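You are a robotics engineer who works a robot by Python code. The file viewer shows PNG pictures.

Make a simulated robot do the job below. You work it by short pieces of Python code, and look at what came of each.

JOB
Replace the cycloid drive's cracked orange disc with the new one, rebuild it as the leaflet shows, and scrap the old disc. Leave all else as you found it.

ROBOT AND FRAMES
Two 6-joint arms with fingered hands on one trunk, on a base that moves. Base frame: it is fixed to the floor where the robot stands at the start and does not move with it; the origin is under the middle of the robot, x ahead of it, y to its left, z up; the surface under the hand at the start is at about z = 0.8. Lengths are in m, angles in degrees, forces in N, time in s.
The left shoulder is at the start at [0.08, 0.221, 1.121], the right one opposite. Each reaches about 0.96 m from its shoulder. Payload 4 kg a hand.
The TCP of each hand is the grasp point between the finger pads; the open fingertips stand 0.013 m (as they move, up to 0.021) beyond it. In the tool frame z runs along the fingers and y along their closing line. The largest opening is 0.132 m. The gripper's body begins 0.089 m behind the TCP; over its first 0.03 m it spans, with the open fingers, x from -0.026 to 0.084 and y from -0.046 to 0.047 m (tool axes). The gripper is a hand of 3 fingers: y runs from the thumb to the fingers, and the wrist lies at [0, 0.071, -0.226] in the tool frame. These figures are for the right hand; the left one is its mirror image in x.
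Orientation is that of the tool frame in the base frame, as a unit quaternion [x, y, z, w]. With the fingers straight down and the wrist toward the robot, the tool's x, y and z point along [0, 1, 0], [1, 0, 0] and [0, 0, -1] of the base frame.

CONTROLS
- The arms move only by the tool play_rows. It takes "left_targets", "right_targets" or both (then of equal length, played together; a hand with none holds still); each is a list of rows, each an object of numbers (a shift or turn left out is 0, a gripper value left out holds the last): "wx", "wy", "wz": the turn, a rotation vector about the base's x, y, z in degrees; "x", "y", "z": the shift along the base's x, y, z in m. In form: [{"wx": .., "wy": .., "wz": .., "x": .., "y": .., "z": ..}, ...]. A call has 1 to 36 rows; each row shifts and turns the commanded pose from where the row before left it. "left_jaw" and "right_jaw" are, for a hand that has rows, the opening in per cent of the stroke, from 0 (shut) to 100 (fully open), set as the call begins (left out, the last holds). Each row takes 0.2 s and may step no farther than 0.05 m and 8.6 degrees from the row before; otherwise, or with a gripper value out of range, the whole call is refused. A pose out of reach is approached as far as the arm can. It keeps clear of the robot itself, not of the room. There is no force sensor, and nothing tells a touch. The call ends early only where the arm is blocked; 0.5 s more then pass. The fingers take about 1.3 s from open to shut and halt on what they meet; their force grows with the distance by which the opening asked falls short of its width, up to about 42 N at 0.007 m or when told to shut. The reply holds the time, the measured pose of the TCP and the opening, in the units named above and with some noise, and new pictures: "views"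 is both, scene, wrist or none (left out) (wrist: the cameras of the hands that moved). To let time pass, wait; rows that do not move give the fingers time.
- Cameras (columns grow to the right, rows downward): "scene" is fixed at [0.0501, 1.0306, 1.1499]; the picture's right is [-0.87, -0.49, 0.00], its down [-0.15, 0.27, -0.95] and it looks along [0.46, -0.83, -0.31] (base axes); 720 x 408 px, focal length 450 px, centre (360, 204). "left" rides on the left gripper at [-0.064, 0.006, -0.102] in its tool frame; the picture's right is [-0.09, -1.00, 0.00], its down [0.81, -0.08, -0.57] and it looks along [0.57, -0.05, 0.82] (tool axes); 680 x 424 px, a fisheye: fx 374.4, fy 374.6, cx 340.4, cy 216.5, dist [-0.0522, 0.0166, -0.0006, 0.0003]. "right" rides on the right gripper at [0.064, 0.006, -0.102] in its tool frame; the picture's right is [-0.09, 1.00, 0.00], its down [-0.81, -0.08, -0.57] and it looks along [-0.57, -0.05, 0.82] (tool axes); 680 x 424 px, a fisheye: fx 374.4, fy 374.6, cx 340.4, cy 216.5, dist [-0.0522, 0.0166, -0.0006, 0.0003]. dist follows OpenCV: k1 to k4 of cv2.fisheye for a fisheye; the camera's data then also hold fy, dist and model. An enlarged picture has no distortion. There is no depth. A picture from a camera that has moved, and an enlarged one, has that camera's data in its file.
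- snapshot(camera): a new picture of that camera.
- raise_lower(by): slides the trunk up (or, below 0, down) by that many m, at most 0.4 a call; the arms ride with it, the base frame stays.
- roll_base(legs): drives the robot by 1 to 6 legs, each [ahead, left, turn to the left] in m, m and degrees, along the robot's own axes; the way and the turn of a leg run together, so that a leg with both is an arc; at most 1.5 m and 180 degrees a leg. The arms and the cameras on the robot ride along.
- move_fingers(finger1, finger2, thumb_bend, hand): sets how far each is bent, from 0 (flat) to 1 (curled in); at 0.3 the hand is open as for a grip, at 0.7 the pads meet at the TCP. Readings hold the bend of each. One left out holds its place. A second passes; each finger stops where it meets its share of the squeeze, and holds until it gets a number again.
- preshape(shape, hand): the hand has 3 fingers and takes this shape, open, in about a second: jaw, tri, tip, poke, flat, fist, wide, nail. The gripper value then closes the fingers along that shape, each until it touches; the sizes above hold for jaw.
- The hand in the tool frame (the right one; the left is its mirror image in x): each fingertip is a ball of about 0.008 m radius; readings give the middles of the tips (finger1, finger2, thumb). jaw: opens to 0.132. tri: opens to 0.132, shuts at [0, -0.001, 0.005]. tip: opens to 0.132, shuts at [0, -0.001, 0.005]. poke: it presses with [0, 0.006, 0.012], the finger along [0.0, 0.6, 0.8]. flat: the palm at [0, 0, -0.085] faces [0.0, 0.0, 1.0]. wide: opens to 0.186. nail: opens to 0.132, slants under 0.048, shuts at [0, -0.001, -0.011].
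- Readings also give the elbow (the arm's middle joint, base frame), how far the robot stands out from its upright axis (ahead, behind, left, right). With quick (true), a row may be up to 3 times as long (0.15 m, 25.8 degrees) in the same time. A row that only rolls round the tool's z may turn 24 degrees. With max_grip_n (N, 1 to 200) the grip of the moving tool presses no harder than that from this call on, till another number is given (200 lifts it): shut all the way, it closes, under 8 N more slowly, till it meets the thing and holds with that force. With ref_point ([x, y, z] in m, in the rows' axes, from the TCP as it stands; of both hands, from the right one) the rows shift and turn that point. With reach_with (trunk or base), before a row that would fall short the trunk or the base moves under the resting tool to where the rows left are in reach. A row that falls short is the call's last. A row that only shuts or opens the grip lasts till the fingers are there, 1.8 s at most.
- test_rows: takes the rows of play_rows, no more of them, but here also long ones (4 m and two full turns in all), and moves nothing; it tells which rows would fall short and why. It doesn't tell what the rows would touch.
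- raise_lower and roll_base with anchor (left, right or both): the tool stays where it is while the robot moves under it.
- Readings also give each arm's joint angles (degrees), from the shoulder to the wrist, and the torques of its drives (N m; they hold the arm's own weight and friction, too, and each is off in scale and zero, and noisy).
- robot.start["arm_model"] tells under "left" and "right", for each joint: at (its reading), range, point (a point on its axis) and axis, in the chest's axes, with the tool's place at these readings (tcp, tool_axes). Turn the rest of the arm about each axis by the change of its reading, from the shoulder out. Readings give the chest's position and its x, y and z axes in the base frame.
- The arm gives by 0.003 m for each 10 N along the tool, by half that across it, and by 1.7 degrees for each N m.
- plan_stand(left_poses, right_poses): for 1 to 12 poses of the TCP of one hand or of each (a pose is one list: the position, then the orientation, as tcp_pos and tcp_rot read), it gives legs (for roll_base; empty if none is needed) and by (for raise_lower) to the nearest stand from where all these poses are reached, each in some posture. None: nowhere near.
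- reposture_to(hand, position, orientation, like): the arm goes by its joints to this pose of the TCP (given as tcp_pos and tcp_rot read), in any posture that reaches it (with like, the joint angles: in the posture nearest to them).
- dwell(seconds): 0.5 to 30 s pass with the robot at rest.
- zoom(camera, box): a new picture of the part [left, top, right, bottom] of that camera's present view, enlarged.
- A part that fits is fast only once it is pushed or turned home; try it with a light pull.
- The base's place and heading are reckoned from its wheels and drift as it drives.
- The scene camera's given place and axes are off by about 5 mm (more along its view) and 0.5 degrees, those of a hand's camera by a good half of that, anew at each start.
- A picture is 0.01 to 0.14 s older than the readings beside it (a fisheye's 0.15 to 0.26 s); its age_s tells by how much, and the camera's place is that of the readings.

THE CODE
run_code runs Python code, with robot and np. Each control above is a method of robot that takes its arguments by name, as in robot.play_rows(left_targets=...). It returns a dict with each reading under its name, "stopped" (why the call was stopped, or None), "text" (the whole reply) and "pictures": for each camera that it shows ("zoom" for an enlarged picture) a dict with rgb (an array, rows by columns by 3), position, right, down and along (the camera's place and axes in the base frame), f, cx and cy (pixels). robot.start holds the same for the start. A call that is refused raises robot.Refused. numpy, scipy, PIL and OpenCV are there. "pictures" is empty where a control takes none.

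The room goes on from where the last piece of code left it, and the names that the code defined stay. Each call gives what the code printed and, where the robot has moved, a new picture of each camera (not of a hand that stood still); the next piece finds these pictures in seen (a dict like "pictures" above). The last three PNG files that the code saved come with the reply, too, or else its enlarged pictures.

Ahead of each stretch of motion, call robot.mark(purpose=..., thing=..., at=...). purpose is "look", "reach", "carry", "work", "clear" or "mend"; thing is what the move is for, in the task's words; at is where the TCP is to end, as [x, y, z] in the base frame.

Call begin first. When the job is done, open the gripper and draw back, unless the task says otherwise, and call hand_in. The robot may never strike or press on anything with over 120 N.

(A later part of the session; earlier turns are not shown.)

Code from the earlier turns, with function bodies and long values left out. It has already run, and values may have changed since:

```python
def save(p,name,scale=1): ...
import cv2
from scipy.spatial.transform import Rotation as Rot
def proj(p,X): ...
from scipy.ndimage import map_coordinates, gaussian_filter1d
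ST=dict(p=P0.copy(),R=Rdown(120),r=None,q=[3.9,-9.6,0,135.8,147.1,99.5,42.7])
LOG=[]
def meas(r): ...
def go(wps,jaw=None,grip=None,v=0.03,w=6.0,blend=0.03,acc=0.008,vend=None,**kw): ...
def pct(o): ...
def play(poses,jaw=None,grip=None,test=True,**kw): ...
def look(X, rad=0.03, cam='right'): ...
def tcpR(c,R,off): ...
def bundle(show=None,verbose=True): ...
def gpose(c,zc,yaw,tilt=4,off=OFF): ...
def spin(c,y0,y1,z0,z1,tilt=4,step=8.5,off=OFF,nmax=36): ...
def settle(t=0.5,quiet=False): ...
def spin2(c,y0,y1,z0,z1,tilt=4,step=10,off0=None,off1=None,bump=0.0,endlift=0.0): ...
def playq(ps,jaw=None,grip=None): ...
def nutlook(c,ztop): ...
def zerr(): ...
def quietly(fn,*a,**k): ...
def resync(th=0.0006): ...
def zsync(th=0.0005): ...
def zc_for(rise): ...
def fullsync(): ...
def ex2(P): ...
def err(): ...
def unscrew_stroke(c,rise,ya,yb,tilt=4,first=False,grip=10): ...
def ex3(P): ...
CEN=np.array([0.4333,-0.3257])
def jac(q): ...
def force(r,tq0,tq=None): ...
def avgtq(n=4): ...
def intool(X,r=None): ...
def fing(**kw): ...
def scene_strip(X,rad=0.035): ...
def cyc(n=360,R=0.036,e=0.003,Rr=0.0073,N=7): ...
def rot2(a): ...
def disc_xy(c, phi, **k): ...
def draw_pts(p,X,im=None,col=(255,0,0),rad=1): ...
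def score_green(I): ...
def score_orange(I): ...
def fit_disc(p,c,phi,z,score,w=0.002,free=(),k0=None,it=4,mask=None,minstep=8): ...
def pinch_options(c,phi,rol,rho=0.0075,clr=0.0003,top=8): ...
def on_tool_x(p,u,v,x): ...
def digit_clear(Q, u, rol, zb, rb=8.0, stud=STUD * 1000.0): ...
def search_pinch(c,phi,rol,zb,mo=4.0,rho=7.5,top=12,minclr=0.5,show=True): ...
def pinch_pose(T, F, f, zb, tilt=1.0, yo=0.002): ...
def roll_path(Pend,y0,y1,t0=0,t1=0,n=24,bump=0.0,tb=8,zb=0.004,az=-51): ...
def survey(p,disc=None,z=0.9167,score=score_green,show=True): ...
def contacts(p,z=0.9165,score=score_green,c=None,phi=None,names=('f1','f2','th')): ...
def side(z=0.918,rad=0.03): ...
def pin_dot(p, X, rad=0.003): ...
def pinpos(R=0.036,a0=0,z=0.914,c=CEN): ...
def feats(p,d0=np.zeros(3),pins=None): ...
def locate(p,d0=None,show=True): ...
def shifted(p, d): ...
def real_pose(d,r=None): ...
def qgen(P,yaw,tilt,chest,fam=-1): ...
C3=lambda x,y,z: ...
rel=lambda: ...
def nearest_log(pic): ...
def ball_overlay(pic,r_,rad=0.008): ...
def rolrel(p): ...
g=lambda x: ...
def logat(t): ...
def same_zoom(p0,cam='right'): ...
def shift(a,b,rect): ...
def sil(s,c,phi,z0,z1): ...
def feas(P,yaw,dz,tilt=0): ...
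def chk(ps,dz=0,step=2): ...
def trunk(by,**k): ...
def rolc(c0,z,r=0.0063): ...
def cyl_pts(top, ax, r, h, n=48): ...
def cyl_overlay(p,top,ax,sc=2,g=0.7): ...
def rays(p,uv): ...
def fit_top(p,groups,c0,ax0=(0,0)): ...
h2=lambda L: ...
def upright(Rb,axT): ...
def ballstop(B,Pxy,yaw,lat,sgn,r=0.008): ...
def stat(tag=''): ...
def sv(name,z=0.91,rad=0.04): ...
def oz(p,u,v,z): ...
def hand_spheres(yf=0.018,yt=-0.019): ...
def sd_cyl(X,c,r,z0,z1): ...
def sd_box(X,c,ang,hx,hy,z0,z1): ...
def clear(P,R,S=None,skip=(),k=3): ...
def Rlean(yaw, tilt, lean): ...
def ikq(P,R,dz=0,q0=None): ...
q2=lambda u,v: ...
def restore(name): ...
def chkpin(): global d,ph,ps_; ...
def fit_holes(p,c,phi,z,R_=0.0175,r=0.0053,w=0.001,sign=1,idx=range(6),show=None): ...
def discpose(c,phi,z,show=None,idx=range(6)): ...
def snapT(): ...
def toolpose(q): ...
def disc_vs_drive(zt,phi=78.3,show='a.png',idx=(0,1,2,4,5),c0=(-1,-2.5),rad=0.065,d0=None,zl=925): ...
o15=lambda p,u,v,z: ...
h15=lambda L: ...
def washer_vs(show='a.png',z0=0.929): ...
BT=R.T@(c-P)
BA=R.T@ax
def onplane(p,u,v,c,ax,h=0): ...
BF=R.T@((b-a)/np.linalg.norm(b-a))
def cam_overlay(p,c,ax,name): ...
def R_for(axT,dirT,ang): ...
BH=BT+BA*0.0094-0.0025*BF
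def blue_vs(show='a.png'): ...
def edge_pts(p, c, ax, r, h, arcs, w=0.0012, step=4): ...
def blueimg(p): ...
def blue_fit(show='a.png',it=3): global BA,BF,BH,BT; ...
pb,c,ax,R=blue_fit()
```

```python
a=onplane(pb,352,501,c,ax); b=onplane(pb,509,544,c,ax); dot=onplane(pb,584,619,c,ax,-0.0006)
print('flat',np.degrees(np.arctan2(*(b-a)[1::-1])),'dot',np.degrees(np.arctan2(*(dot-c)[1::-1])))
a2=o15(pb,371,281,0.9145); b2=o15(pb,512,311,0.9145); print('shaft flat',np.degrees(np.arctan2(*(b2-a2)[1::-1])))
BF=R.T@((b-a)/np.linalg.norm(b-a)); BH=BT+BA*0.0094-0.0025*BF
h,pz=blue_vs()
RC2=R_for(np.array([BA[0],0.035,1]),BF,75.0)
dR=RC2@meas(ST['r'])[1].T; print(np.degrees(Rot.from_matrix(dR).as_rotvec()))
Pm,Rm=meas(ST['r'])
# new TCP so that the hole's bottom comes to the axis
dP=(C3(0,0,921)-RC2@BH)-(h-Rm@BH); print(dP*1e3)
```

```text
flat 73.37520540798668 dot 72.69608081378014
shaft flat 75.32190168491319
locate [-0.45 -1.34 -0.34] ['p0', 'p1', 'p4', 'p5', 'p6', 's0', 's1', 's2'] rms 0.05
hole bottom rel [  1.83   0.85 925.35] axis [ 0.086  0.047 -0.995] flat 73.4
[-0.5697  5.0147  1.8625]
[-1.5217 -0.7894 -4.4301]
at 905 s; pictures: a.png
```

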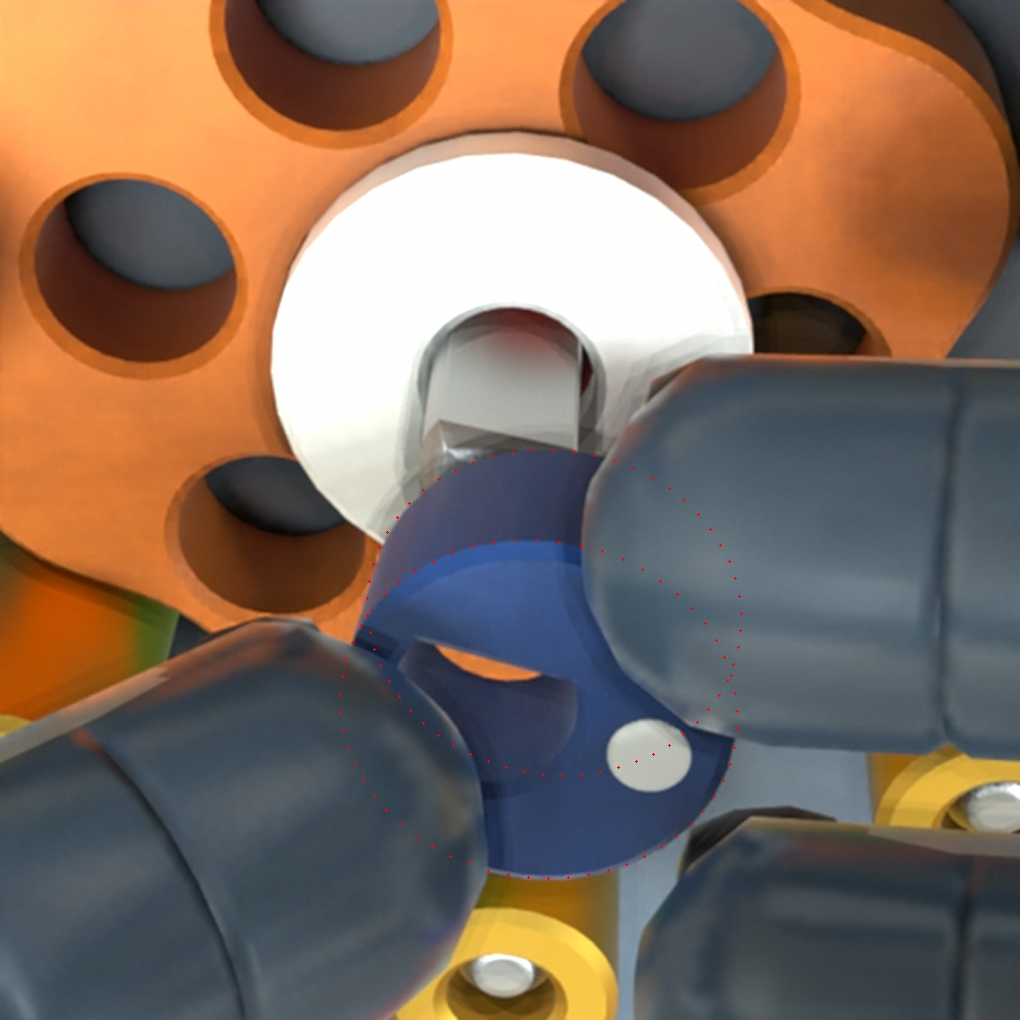

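```python
r=go([(ST['p']+dP,dR@ST['R'])],v=0.003,w=2.0,acc=0.0015)
r=settle()
pb,c,ax,R=blue_fit('b.png'); BH=BT+BA*0.0094-0.0025*BF
h,pz=blue_vs(); im=sv('c.png',0.92,0.04)
```

```text
t 906.5 stop None pos [ 0.4333 -0.3247  0.9258] err mm [-1.6 -3.9  0.1] rot err [ 0.12 -0.36 -0.18] open 0.0051 bend [0.73, 0.73, 0.55] 
   q [45.7, 19.3, 0.0, 73.9, -29.1, -62.1, -135.6] tq [-0.27, 13.75, 1.53, 8.16, -0.42, 0.61, 0.09] chz 1.5099 
   tips [[0.0121, 0.0101, -0.0098], [-0.0119, 0.0104, -0.0115], [0.0003, -0.0118, -0.0131]]
t 907.0 stop None pos [ 0.4337 -0.3247  0.9257] err mm [-1.2 -3.9  0. ] rot err [ 0.12 -0.36 -0.18] open 0.0051 bend [0.73, 0.73, 0.55] 
   q [45.7, 19.4, 0.0, 73.8, -29.1, -62.0, -135.5] tq [0.17, 13.16, 1.53, 8.41, -0.38, 0.56, 0.09] chz 1.5099 
   tips [[0.0121, 0.0101, -0.0098], [-0.0119, 0.0104, -0.0115], [0.0003, -0.0118, -0.0131]]
BT [ 0.1681 -0.1064 -4.8717] BA [-0.0143  0.0265  0.9996] axis [-0.01   -0.01   -0.9999] res 0.038 0.26
locate [-0.47 -0.25 -0.54] ['p0', 'p1', 'p4', 'p6', 's0', 's1', 's2'] rms 0.06
hole bottom rel [  0.17   0.44 920.52] axis [-0.01 -0.01 -1.  ] flat 75.3
at 907 s; pictures: scene, right, b.png, a.png, c.png
```

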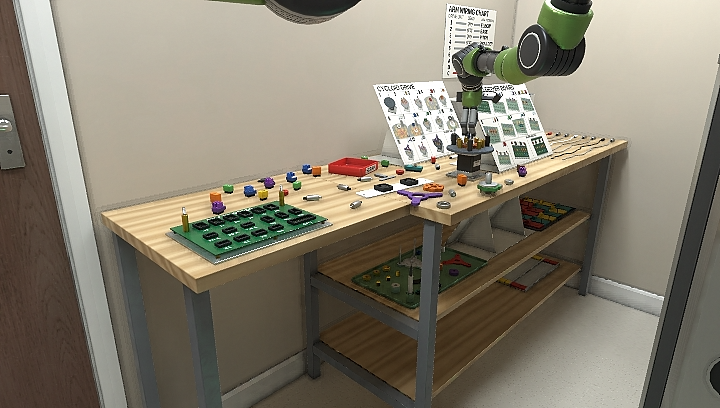

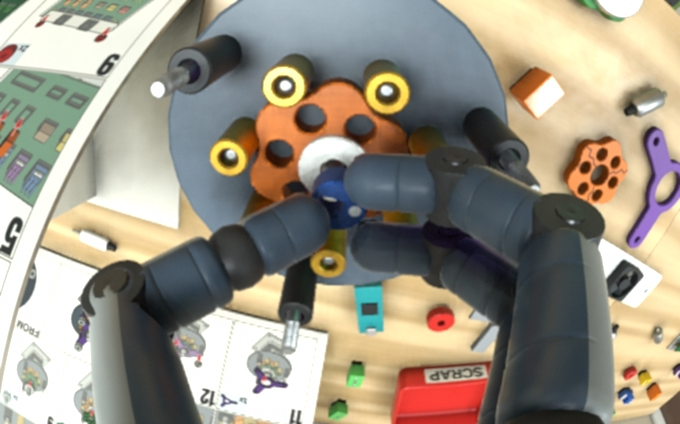

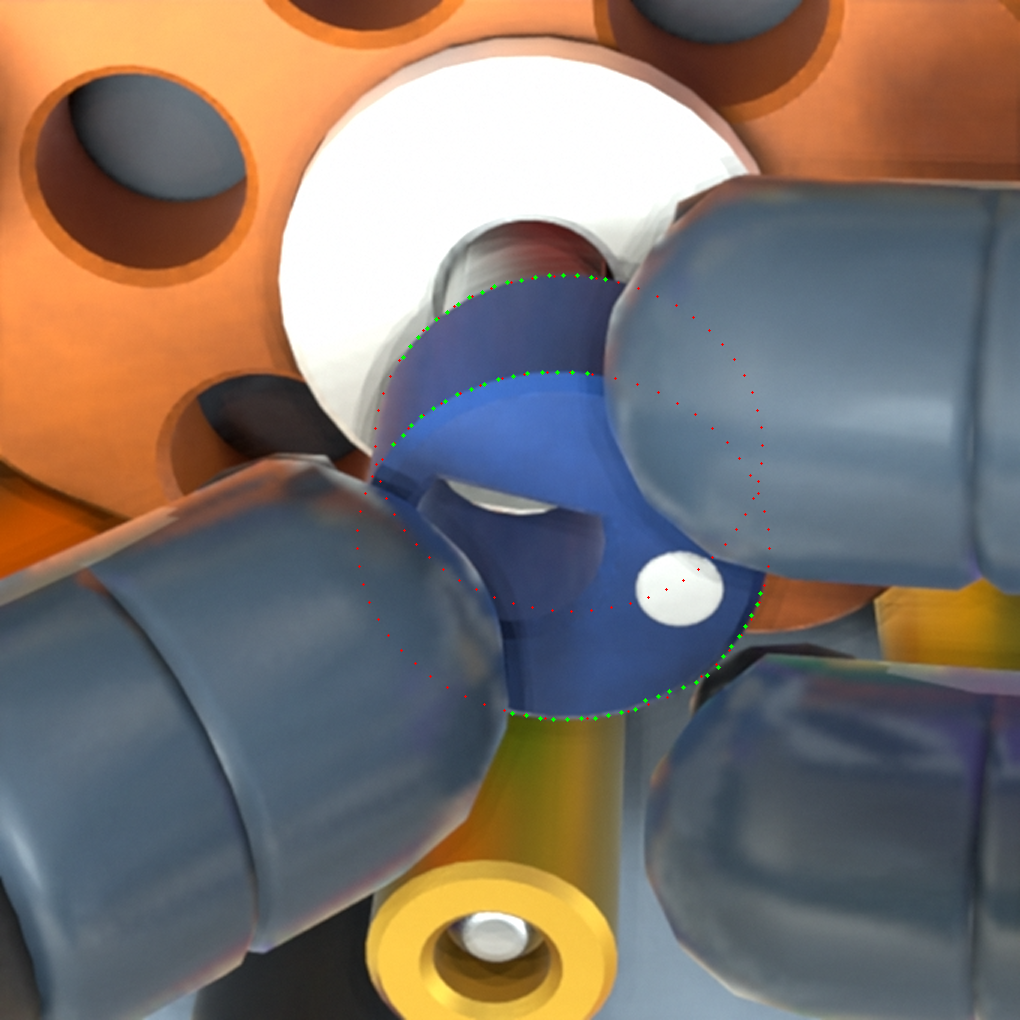

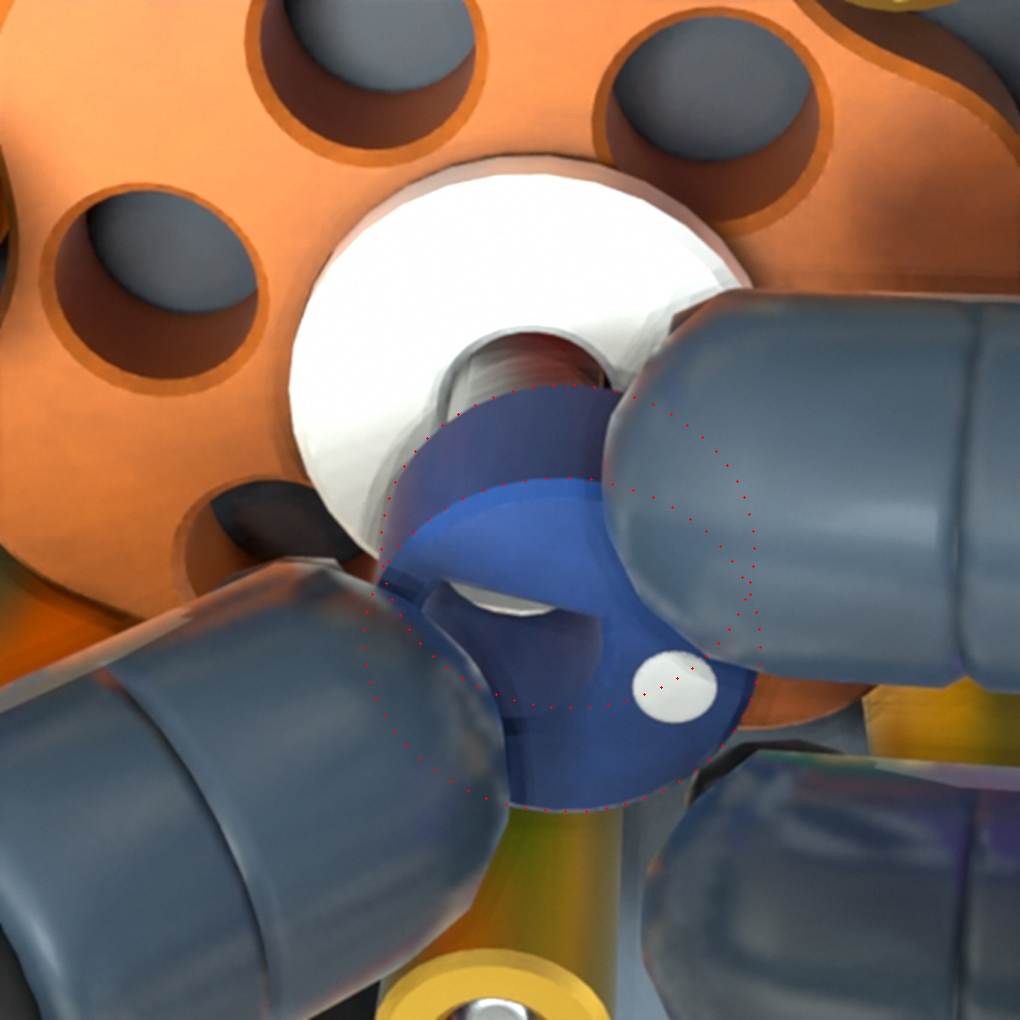

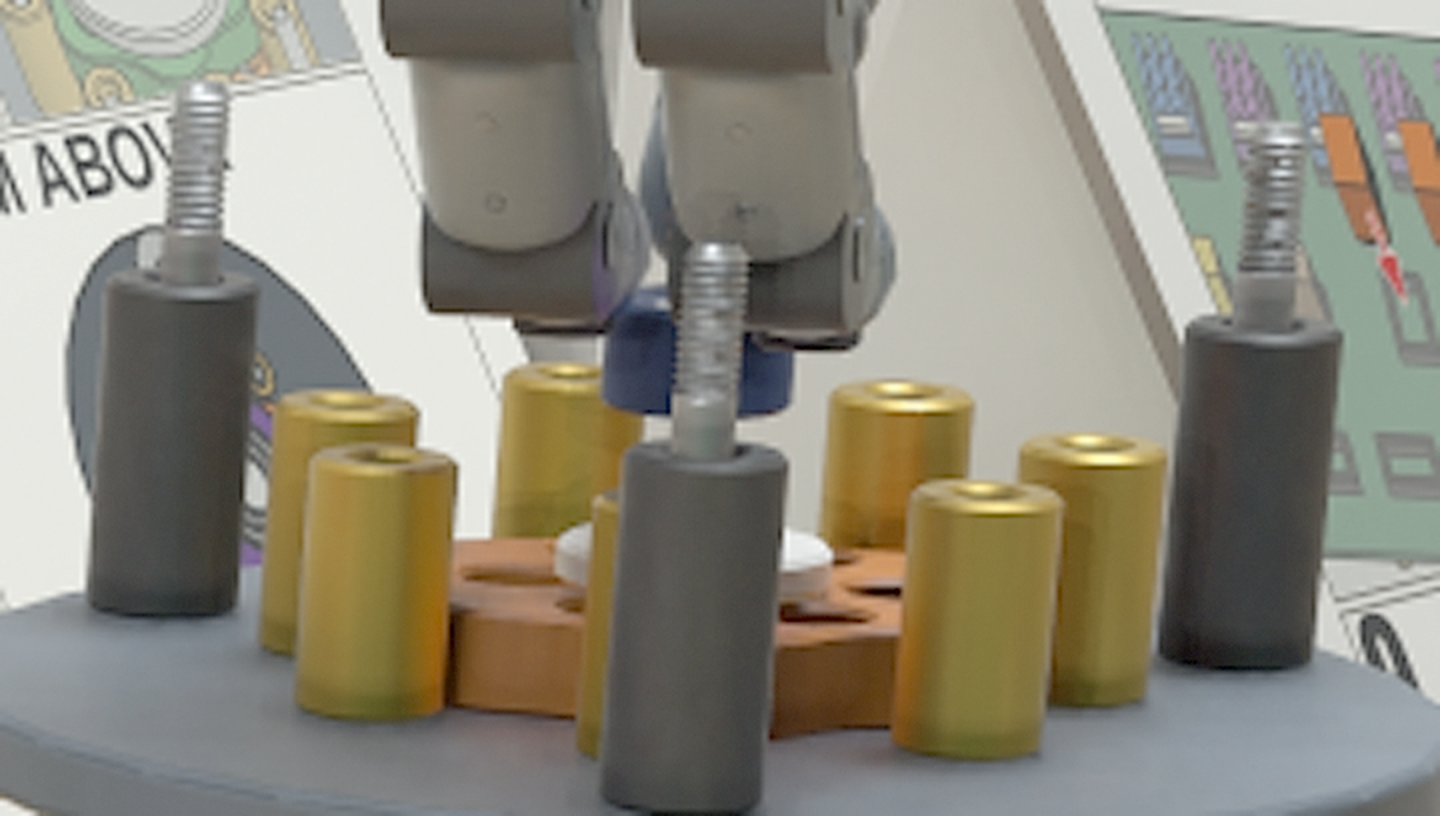

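```python
freeD=avgtq(1)
r=trunk(-0.012)
print(force(ST['r'],freeD)[0])
h,pz=blue_vs(); im=sv('c.png',0.92,0.04)
```

```text
t 908.2 stop None pos [ 0.4331 -0.3236  0.9143] err mm [-1.8 -2.8  0.6] rot err [ 0.23 -0.35 -0.07] open 0.0052 bend [0.73, 0.73, 0.55] 
   q [45.7, 19.4, 0.0, 73.8, -29.0, -62.1, -135.7] tq [0.08, 12.68, 1.18, 7.31, 0.02, 0.53, 0.13] chz 1.4983 
   tips [[0.0118, 0.0102, -0.011], [-0.0119, 0.0104, -0.0115], [0.0001, -0.0117, -0.0117]]
[-1.  -0.3  2.2]
locate [-0.22 -1.11 -0.34] ['p0', 'p1', 'p4', 'p6', 's0', 's2'] rms 0.06
hole bottom rel [  0.01   0.09 909.29] axis [-0.012 -0.01  -1.   ] flat 75.3
at 908 s; pictures: scene, right, left, a.png, c.png
```

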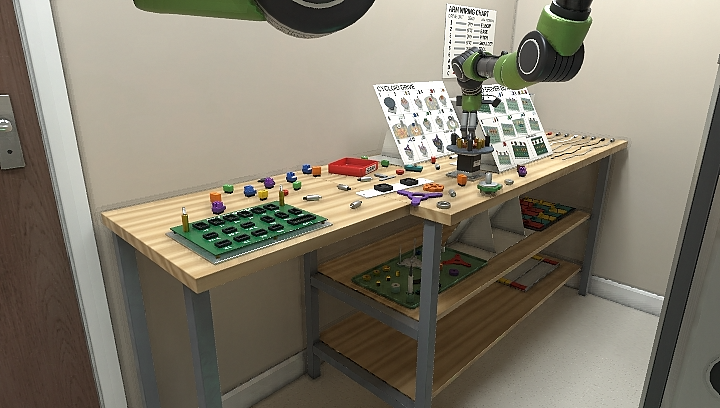

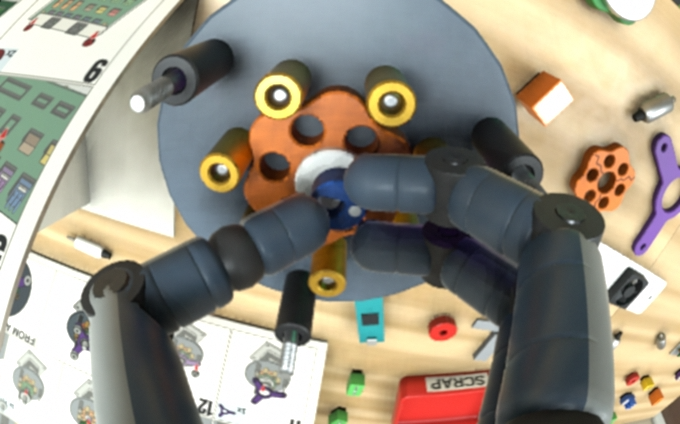

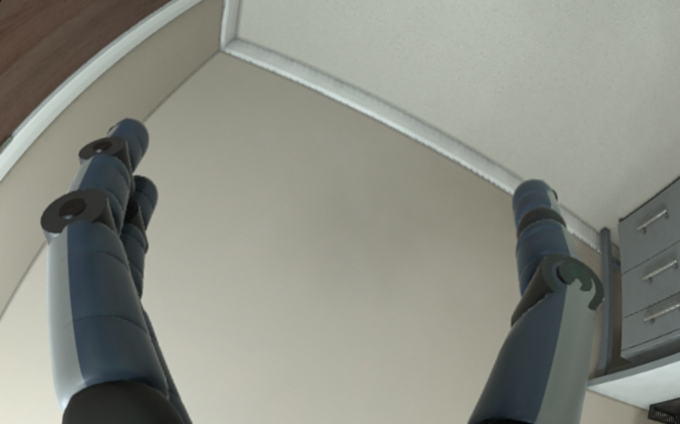

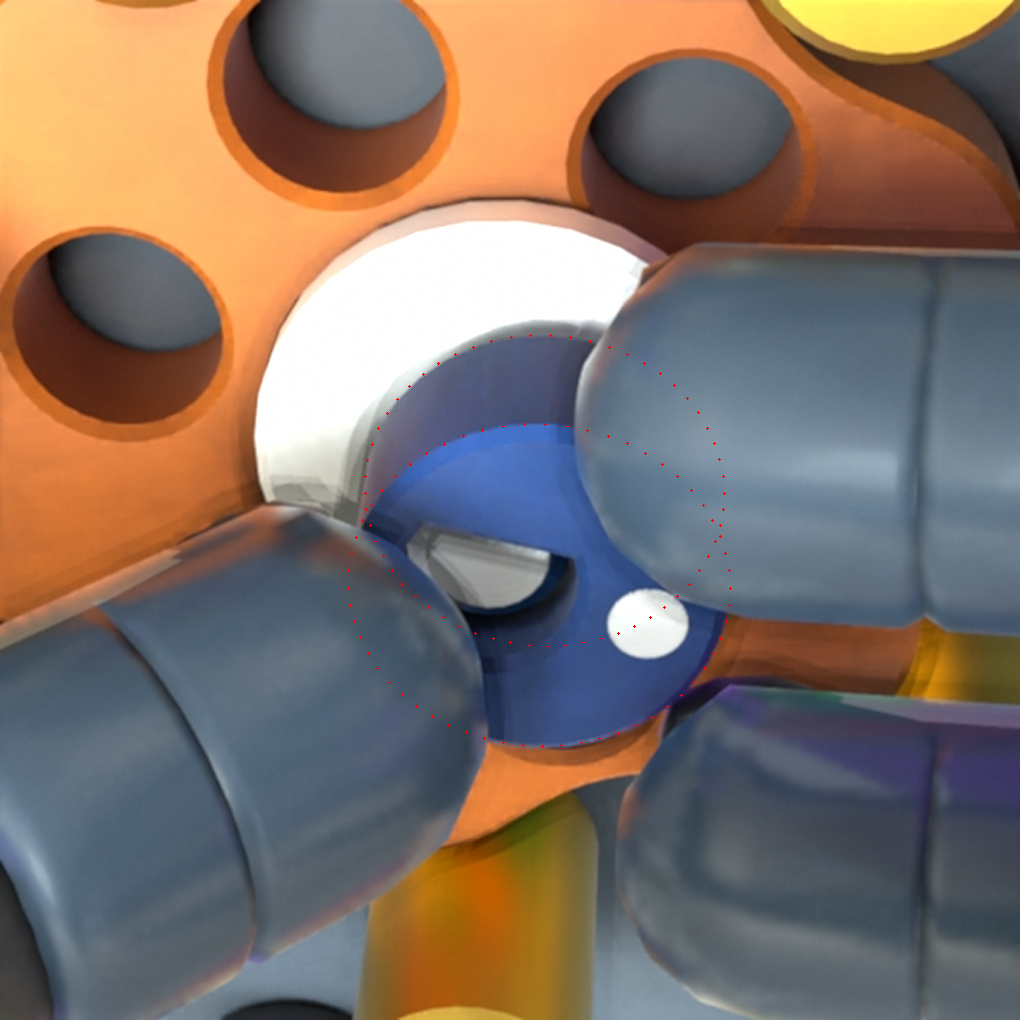

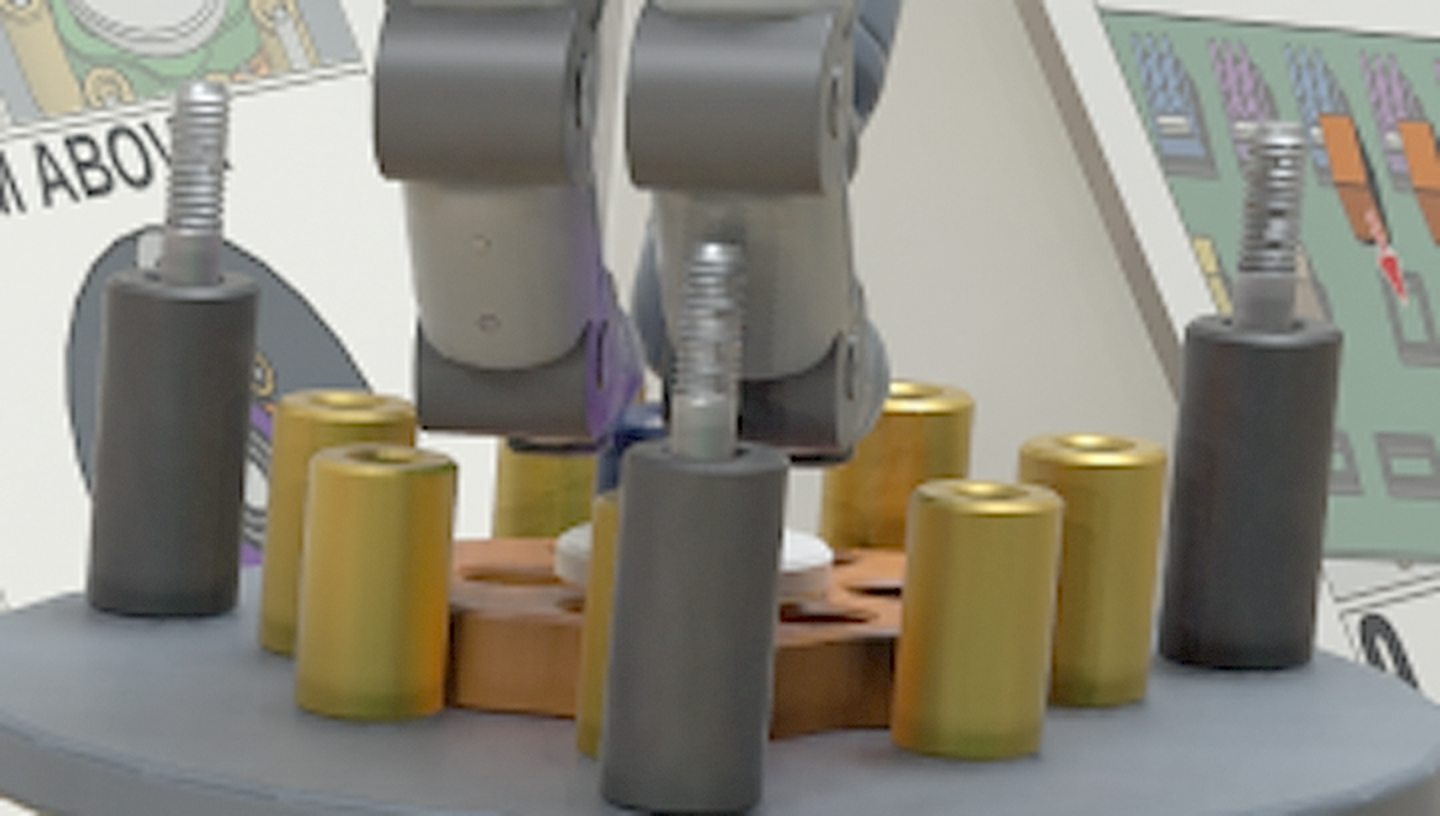

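```python
P,R=meas(ST['r']); sft=np.r_[(-0.0025*R[:,1])[:2],0]
print(clear(P+sft,R,hand_spheres(0.016,-0.0165),skip=('shaft',),k=4))
robot.mark(purpose='clear',thing='blue cam',at=list(map(float,P+sft+[0,0,0.05])))
r=play([(ST['p']+sft,ST['R'])]*3,jaw=pct(0.016))
r=settle()
p=look(C3(0,0,912),0.035); save(p,'a.png',1.5); im=sv('b.png',0.91,0.04)
```

```text
[(2.5, 'studA'), (3.6, 'rol3'), (5.8, 'rol1'), (5.8, 'rol2')]
t 909.4 stop None pos [ 0.4334 -0.3262  0.9142] err mm [-1.7 -3.   0.5] rot err [ 0.35 -0.35 -0.07] open 0.0143 bend [0.72, 0.71, 0.51] 
   q [45.9, 19.7, 0.0, 73.3, -28.9, -61.8, -135.8] tq [-0.58, 12.62, 1.53, 6.96, 0.12, 0.1, 0.09] chz 1.4986 
   tips [[0.0122, 0.0146, -0.0111], [-0.0117, 0.0155, -0.0101], [0.0004, -0.016, -0.0121]]
t 909.9 stop None pos [ 0.4334 -0.3266  0.9143] err mm [-1.7 -3.4  0.6] rot err [ 0.35 -0.35 -0.07] open 0.0148 bend [0.71, 0.71, 0.51] 
   q [46.0, 19.8, 0.0, 73.3, -28.8, -61.9, -135.9] tq [-1.05, 12.2, 1.51, 6.9, 0.23, -0.01, 0.07] chz 1.4982 
   tips [[0.0117, 0.0147, -0.0114], [-0.0117, 0.0155, -0.0101], [0.0004, -0.016, -0.0121]]
at 910 s; pictures: scene, right, a.png, b.png
```

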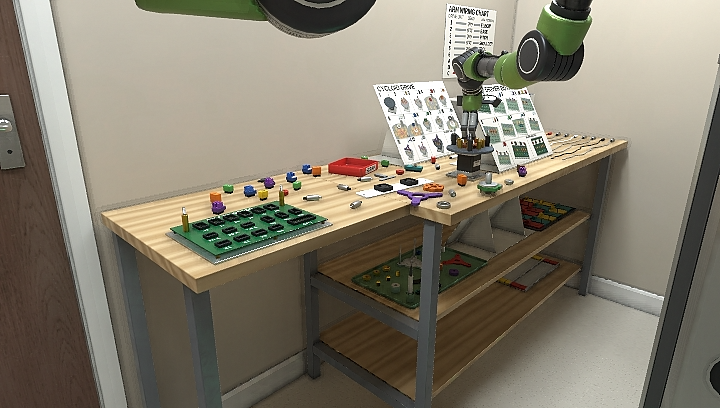

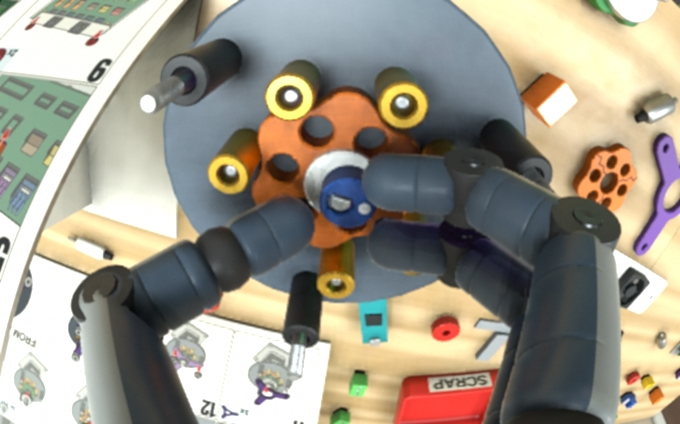

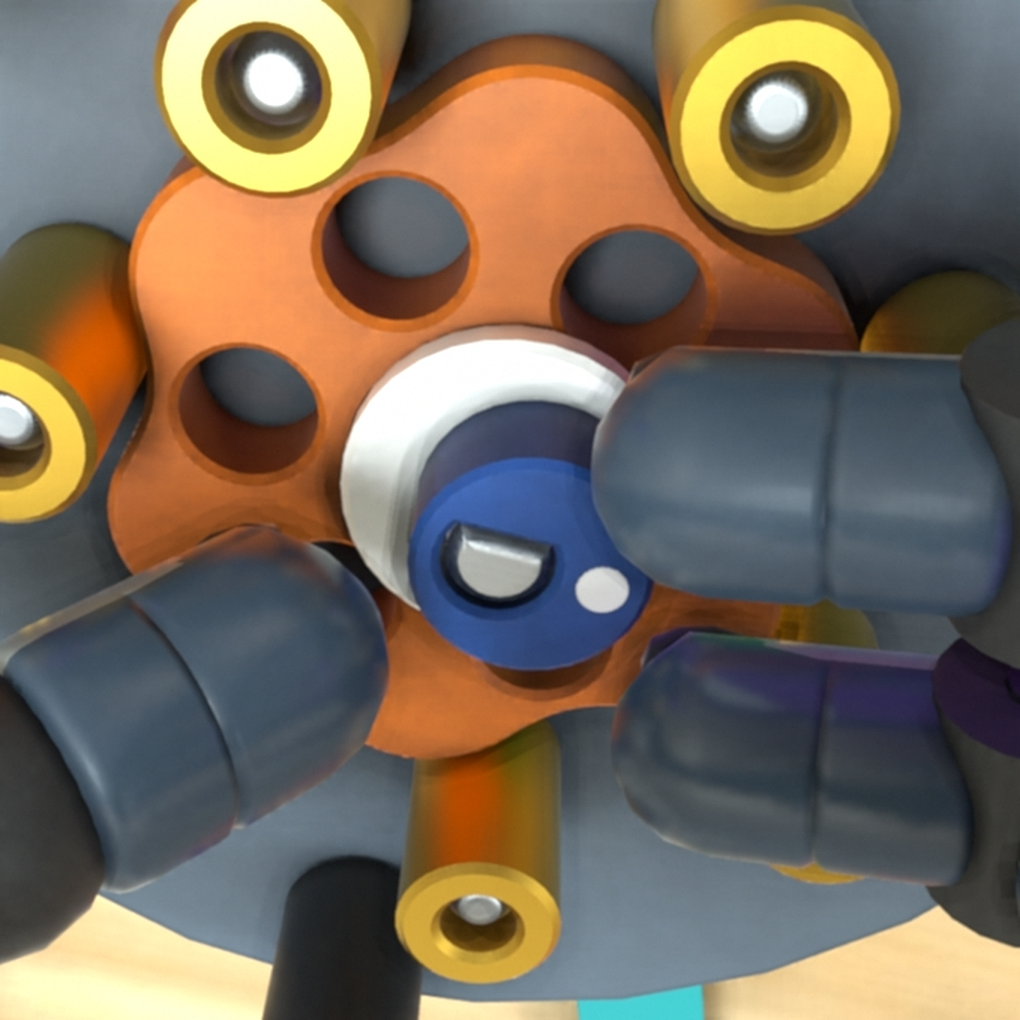

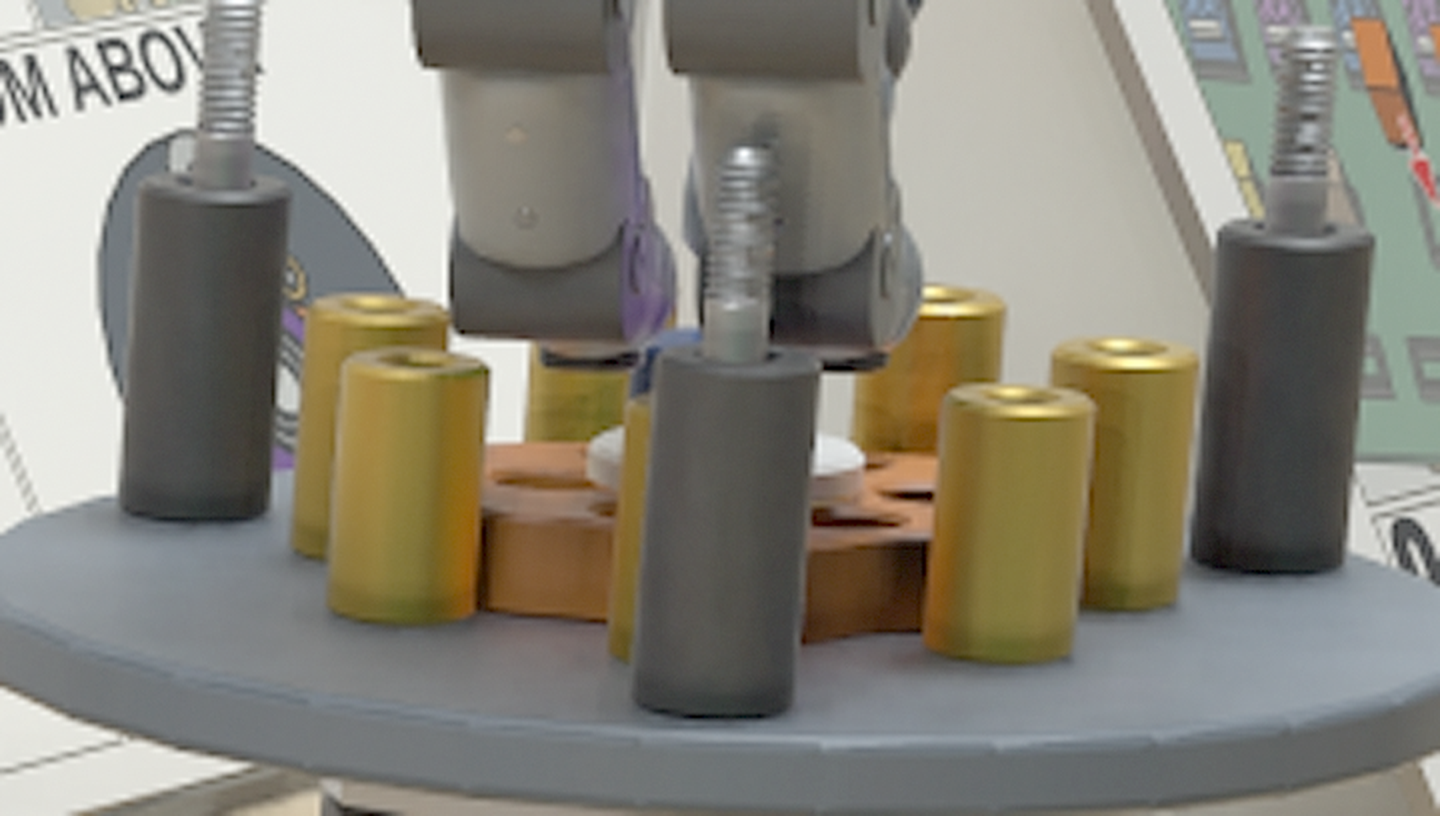

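```python
for i,l in enumerate(LOG):
    r_=l[2]; P_=np.array(r_['right_tcp_pos']); R_=l[1]
    if 95<=i<=296 and np.linalg.norm(P_[:2]-CEN)<0.03 and P_[2]<1.0:
        t=np.array(r_['right_fingertips'])*1e3
        print(i,r_['clock'],r_['right_shape'],((P_-np.r_[CEN,0])*1e3).round(0),'yaw %.0f'%np.degrees(np.arctan2(R_[1,1],R_[0,1])),'op %.1f'%(r_['right_opening']*1e3),t[:,1].round(0),t[:,2].round(0),'tq',r_['right_joint torques'][1],r_['right_joint torques'][3])
```

```text
.33 7.34
204 458.3 fingers [ -1.  -4. 943.] yaw 90 op 9.4 [  8.   8. -13.] [5. 6. 4.] tq 13.96 7.19
205 458.9 fingers [ -1.  -4. 943.] yaw 90 op 9.7 [  7.   9. -13.] [6. 6. 4.] tq 13.45 7.24
206 462.0 fingers [ -2.  -5. 940.] yaw 90 op 9.3 [  8.   9. -13.] [6. 6. 4.] tq 13.83 7.14
207 464.4 jaw [ -2.  -5. 939.] yaw 90 op 49.7 [ 33.  33. -34.] [6. 5. 4.] tq 14.3 7.8
208 465.7 jaw [  0.  -3. 971.] yaw 90 op 85.1 [ 51.  50. -50.] [6. 5. 4.] tq 14.15 8.54
209 466.2 jaw [  0.  -3. 971.] yaw 90 op 85.1 [ 51.  50. -50.] [6. 5. 4.] tq 13.29 8.48
210 472.6 jaw [  3.   3. 937.] yaw -160 op 65.4 [ 41.  40. -43.] [6. 6. 4.] tq 16.85 7.34
211 473.9 fingers [  3.   3. 937.] yaw -160 op 85.3 [ 59.  40. -43.] [6. 6. 4.] tq 15.68 7.38
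212 476.6 fingers [  5.   4. 916.] yaw -160 op 98.1 [ 71.  40. -43.] [5. 6. 4.] tq 16.66 6.84
213 477.1 fingers [  4.   4. 916.] yaw -160 op 98.1 [ 71.  40. -43.] [5. 6. 4.] tq 16.34 7.31
214 478.0 fingers [  2.   5. 916.] yaw -160 op 90.7 [ 71.  36. -35.] [5. 6. 5.] tq 16.46 7.56
215 481.4 fingers [  2.   5. 921.] yaw -160 op 91.3 [ 71.  35. -35.] [5. 6. 4.] tq 16.08 8.03
216 482.9 fingers [  4.   5. 920.] yaw -160 op 91.1 [ 71.  36. -35.] [5. 4. 5.] tq 15.5 6.46
217 484.5 fingers [  3.   5. 917.] yaw -160 op 90.8 [ 71.  36. -34.] [5. 4. 5.] tq 14.94 5.78
218 487.9 fingers [  3.   4. 915.] yaw -160 op 100.0 [ 71.  43. -43.] [5. 5. 5.] tq 15.87 7.41
219 490.8 fingers [  2.  -3. 935.] yaw 155 op 100.7 [ 71.  43. -44.] [5. 6. 4.] tq 14.25 8.07
220 492.2 fingers [  2.  -3. 935.] yaw 155 op 75.9 [ 48.  63. -42.] [7. 5. 4.] tq 14.08 8.17
221 494.5 fingers [  0.  -4. 922.] yaw 155 op 69.1 [ 41.  63. -42.] [5. 5. 4.] tq 14.6 7.37
222 496.3 fingers [  1.  -4. 917.] yaw 155 op 69.1 [ 41.  63. -42.] [5. 5. 3.] tq 14.54 7.78
223 498.6 fingers [  1.  -5. 915.] yaw 155 op 71.3 [ 41.  63. -45.] [5. 5. 1.] tq 14.76 7.79
224 500.9 fingers [  1.  -4. 916.] yaw 155 op 47.3 [ 29.  63. -32.] [4. 5. 5.] tq 12.17 5.61
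225 505.9 fingers [ -0.  -5. 920.] yaw 155 op 46.4 [ 29.  63. -32.] [7. 5. 5.] tq 14.46 9.23
226 508.1 fingers [ -0.  -5. 920.] yaw 155 op 46.7 [ 29.  63. -32.] [6. 5. 5.] tq 15.24 8.09
227 510.0 fingers [ -0.  -4. 917.] yaw 155 op 45.7 [ 29.  63. -32.] [5. 5. 5.] tq 13.2 6.72
228 512.1 fingers [  1.  -3. 917.] yaw 155 op 63.0 [ 40.  63. -38.] [6. 5. 5.] tq 13.25 7.99
229 513.5 fingers [  1.  -3. 918.] yaw 155 op 62.3 [ 40.  63. -37.] [6. 5. 5.] tq 13.31 7.04
230 514.8 fingers [  1.  -3. 918.] yaw 155 op 56.2 [ 34.  63. -36.] [6. 5. 4.] tq 13.42 7.0
231 517.5 fingers [  1.  -3. 919.] yaw 155 op 56.2 [ 34.  63. -36.] [6. 5. 4.] tq 13.5 7.7
232 519.1 fingers [  2.  -3. 925.] yaw 155 op 50.7 [ 31.  63. -34.] [6. 5. 4.] tq 12.51 6.63
233 522.7 fingers [  2.  -2. 924.] yaw 155 op 67.4 [ 40.  63. -41.] [5. 5. 3.] tq 14.73 8.02
234 524.1 fingers [  2.  -1. 966.] yaw 155 op 66.4 [ 40.  63. -40.] [5. 5. 4.] tq 13.91 8.51
235 530.5 jaw [  2.   2. 934.] yaw 50 op 66.0 [ 41.  41. -41.] [5. 5. 3.] tq 16.53 6.87
236 533.1 jaw [  3.   2. 916.] yaw 50 op 65.9 [ 41.  41. -41.] [5. 5. 3.] tq 17.01 6.33
237 534.7 jaw [  2.   2. 916.] yaw 50 op 65.9 [ 41.  41. -41.] [5. 5. 3.] tq 15.84 6.19
238 537.9 jaw [  1.   3. 915.] yaw 50 op 49.1 [ 34.  37. -29.] [3. 4. 4.] tq 16.07 6.61
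239 539.7 jaw [  0.   1. 917.] yaw 50 op 48.6 [ 34.  37. -29.] [3. 4. 4.] tq 17.18 7.58
240 541.1 jaw [  0.   1. 918.] yaw 50 op 48.6 [ 34.  37. -28.] [3. 4. 4.] tq 17.55 7.94
241 542.5 jaw [ -1.   1. 921.] yaw 50 op 48.1 [ 32.  37. -28.] [4. 4. 4.] tq 17.28 7.69
242 546.6 jaw [ -0.   0. 924.] yaw 50 op 45.6 [ 33.  36. -28.] [5. 4. 4.] tq 16.51 7.2
243 547.9 jaw [ -0.  -0. 930.] yaw 50 op 45.5 [ 33.  36. -27.] [5. 4. 3.] tq 16.48 7.17
244 549.3 fingers [ -1.  -1. 930.] yaw 50 op 46.2 [ 35.  52. -25.] [6. 5. 3.] tq 16.17 7.14
245 550.4 fingers [ -3.  -1. 930.] yaw 50 op 46.3 [ 35.  52. -25.] [6. 5. 3.] tq 17.24 6.98
246 551.7 fingers [ -4.  -1. 929.] yaw 50 op 46.3 [ 37.  52. -24.] [6. 5. 3.] tq 16.11 7.39
247 553.0 fingers [ -6.   1. 933.] yaw 50 op 46.4 [ 36.  48. -23.] [5. 5. 3.] tq 15.83 7.64
248 554.3 fingers [ -4.  -1. 932.] yaw 50 op 46.3 [ 36.  48. -23.] [5. 5. 3.] tq 16.64 6.56
249 555.6 fingers [ -3.  -1. 930.] yaw 50 op 46.3 [ 36.  42. -24.] [6. 6. 3.] tq 15.09 6.67
250 557.6 fingers [ -4.  -2. 932.] yaw 50 op 46.3 [ 36.  41. -24.] [6. 6. 3.] tq 15.75 7.26
251 560.4 fingers [ -2.  -2. 941.] yaw 50 op 31.8 [ 28.  31. -18.] [5. 5. 2.] tq 15.82 7.31
252 563.8 jaw [  1.   4. 922.] yaw 50 op 65.1 [ 40.  41. -42.] [5. 6. 3.] tq 16.9 6.42
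253 565.3 jaw [  2.   2. 915.] yaw 50 op 64.8 [ 41.  41. -41.] [5. 6. 4.] tq 16.33 5.69
254 568.4 jaw [  0.  -0. 916.] yaw 50 op 51.9 [ 37.  37. -32.] [5. 5. 4.] tq 13.27 5.24
255 569.7 jaw [  1.  -1. 916.] yaw 50 op 52.0 [ 37.  37. -32.] [5. 5. 4.] tq 16.9 5.93
256 571.3 jaw [  2.   0. 924.] yaw 50 op 38.3 [ 31.  30. -21.] [4. 4. 3.] tq 15.09 6.32
257 574.2 jaw [ -0.   0. 927.] yaw 50 op 37.3 [ 31.  30. -21.] [4. 6. 3.] tq 15.22 6.07
258 576.0 fingers [ -1.  -2. 930.] yaw 50 op 43.7 [ 32.  32. -25.] [5. 5. 3.] tq 11.8 4.77
259 576.9 fingers [ -0.   2. 930.] yaw 50 op 47.0 [ 31.  30. -30.] [5. 5. 4.] tq 13.36 4.88
260 582.3 jaw [  2.   3. 916.] yaw 50 op 65.6 [ 41.  41. -42.] [5. 4. 4.] tq 16.67 6.49
261 585.2 jaw [  1.  -0. 919.] yaw 50 op 51.5 [ 37.  36. -34.] [5. 5. 4.] tq 12.76 4.51
262 589.1 jaw [  0.   1. 968.] yaw 70 op 65.8 [ 42.  41. -42.] [5. 5. 4.] tq 14.45 7.8
263 592.8 nail [  0.   1. 968.] yaw 70 op 47.2 [ 31.  32. -32.] [-10.  -9. -11.] tq 14.72 7.79
264 596.1 nail [  2.   1. 922.] yaw 70 op 48.7 [ 33.  32. -33.] [-10.  -9. -12.] tq 15.53 7.16
265 597.8 nail [ -1.   0. 915.] yaw 70 op 48.2 [ 33.  32. -33.] [-10.  -9. -12.] tq 13.64 7.27
266 599.5 nail [ -0.   0. 915.] yaw 70 op 37.7 [ 25.  26. -28.] [-11. -11. -13.] tq 14.62 7.32
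267 601.5 nail [  0.   2. 924.] yaw 70 op 33.5 [ 24.  23. -26.] [-11. -11. -13.] tq 15.41 8.6
268 604.2 nail [  1.   3. 929.] yaw 70 op 28.9 [ 21.  21. -24.] [-11. -11. -13.] tq 15.5 7.79
269 608.2 nail [  1.   2. 947.] yaw 70 op 5.3 [  7.  10. -13.] [-11. -11. -12.] tq 15.29 7.35
270 611.8 nail [  1.   2. 968.] yaw 50 op 39.8 [ 28.  28. -29.] [-10. -12. -11.] tq 15.4 7.42
271 616.8 jaw [  3.   2. 915.] yaw 50 op 65.6 [ 41.  42. -42.] [5. 5. 4.] tq 15.19 6.19
272 617.9 jaw [  3.   2. 915.] yaw 50 op 65.9 [ 41.  42. -42.] [5. 5. 4.] tq 15.57 6.28
273 621.1 jaw [ -1.   2. 915.] yaw 50 op 50.6 [ 35.  40. -28.] [5. 5. 2.] tq 16.22 5.88
274 623.1 jaw [ -0.   1. 921.] yaw 50 op 49.3 [ 35.  39. -26.] [5. 5. 3.] tq 16.78 7.12
275 625.8 jaw [ -0.  -0. 929.] yaw 50 op 47.2 [ 34.  39. -26.] [5. 5. 4.] tq 17.25 7.75
276 627.5 jaw [ -1.  -2. 928.] yaw 50 op 47.6 [ 35.  40. -26.] [5. 5. 4.] tq 16.19 7.23
277 628.9 jaw [ -4.  -5. 929.] yaw 50 op 47.9 [ 37.  42. -24.] [5. 5. 3.] tq 16.64 7.94
278 630.1 jaw [ -3.  -5. 929.] yaw 50 op 48.1 [ 37.  42. -24.] [5. 5. 3.] tq 16.55 6.56
279 631.1 fingers [ -5.  -6. 928.] yaw 50 op 45.9 [ 37.  53. -23.] [5. 4. 3.] tq 16.57 7.34
280 632.9 fingers [ -3.  -5. 934.] yaw 50 op 36.6 [ 32.  29. -18.] [7. 4. 6.] tq 9.47 2.64
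281 636.4 jaw [  2.   1. 939.] yaw 50 op 52.8 [ 34.  34. -35.] [5. 5. 4.] tq 16.48 7.26
282 639.2 jaw [  2.   4. 916.] yaw 50 op 64.7 [ 41.  41. -40.] [5. 5. 4.] tq 16.09 6.07
283 642.5 jaw [ -1.   1. 916.] yaw 50 op 52.3 [ 36.  37. -33.] [5. 5. 4.] tq 14.28 4.86
284 643.2 jaw [  0.   1. 919.] yaw 50 op 50.8 [ 36.  36. -32.] [5. 5. 5.] tq 11.57 4.32
285 646.6 jaw [ -0.  -1. 924.] yaw 49 op 40.4 [ 30.  30. -22.] [4. 5. 2.] tq 12.63 4.01
286 650.0 jaw [ -0.  -1. 932.] yaw 50 op 36.3 [ 30.  30. -21.] [4. 5. 3.] tq 16.11 6.94
287 652.5 jaw [ -3.  -4. 938.] yaw 49 op 36.1 [ 30.  30. -21.] [4. 5. 3.] tq 17.17 7.5
288 655.4 jaw [ -3.  -1. 976.] yaw 50 op 36.1 [ 30.  30. -21.] [4. 5. 3.] tq 16.56 7.53
294 675.1 nail [  0.   2. 944.] yaw 50 op 25.6 [ 21.  21. -22.] [-11. -11. -12.] tq 16.07 7.42
295 678.6 nail [ -1.  -3. 909.] yaw 50 op 17.6 [ 17.  17. -18.] [-10. -11. -11.] tq 15.92 6.52
296 680.2 nail [ -5.   1. 910.] yaw 50 op 17.9 [ 17.  17. -18.] [-10. -11. -13.] tq 15.71 6.59
at 910 s; pictures: none, as the robot has not moved
```

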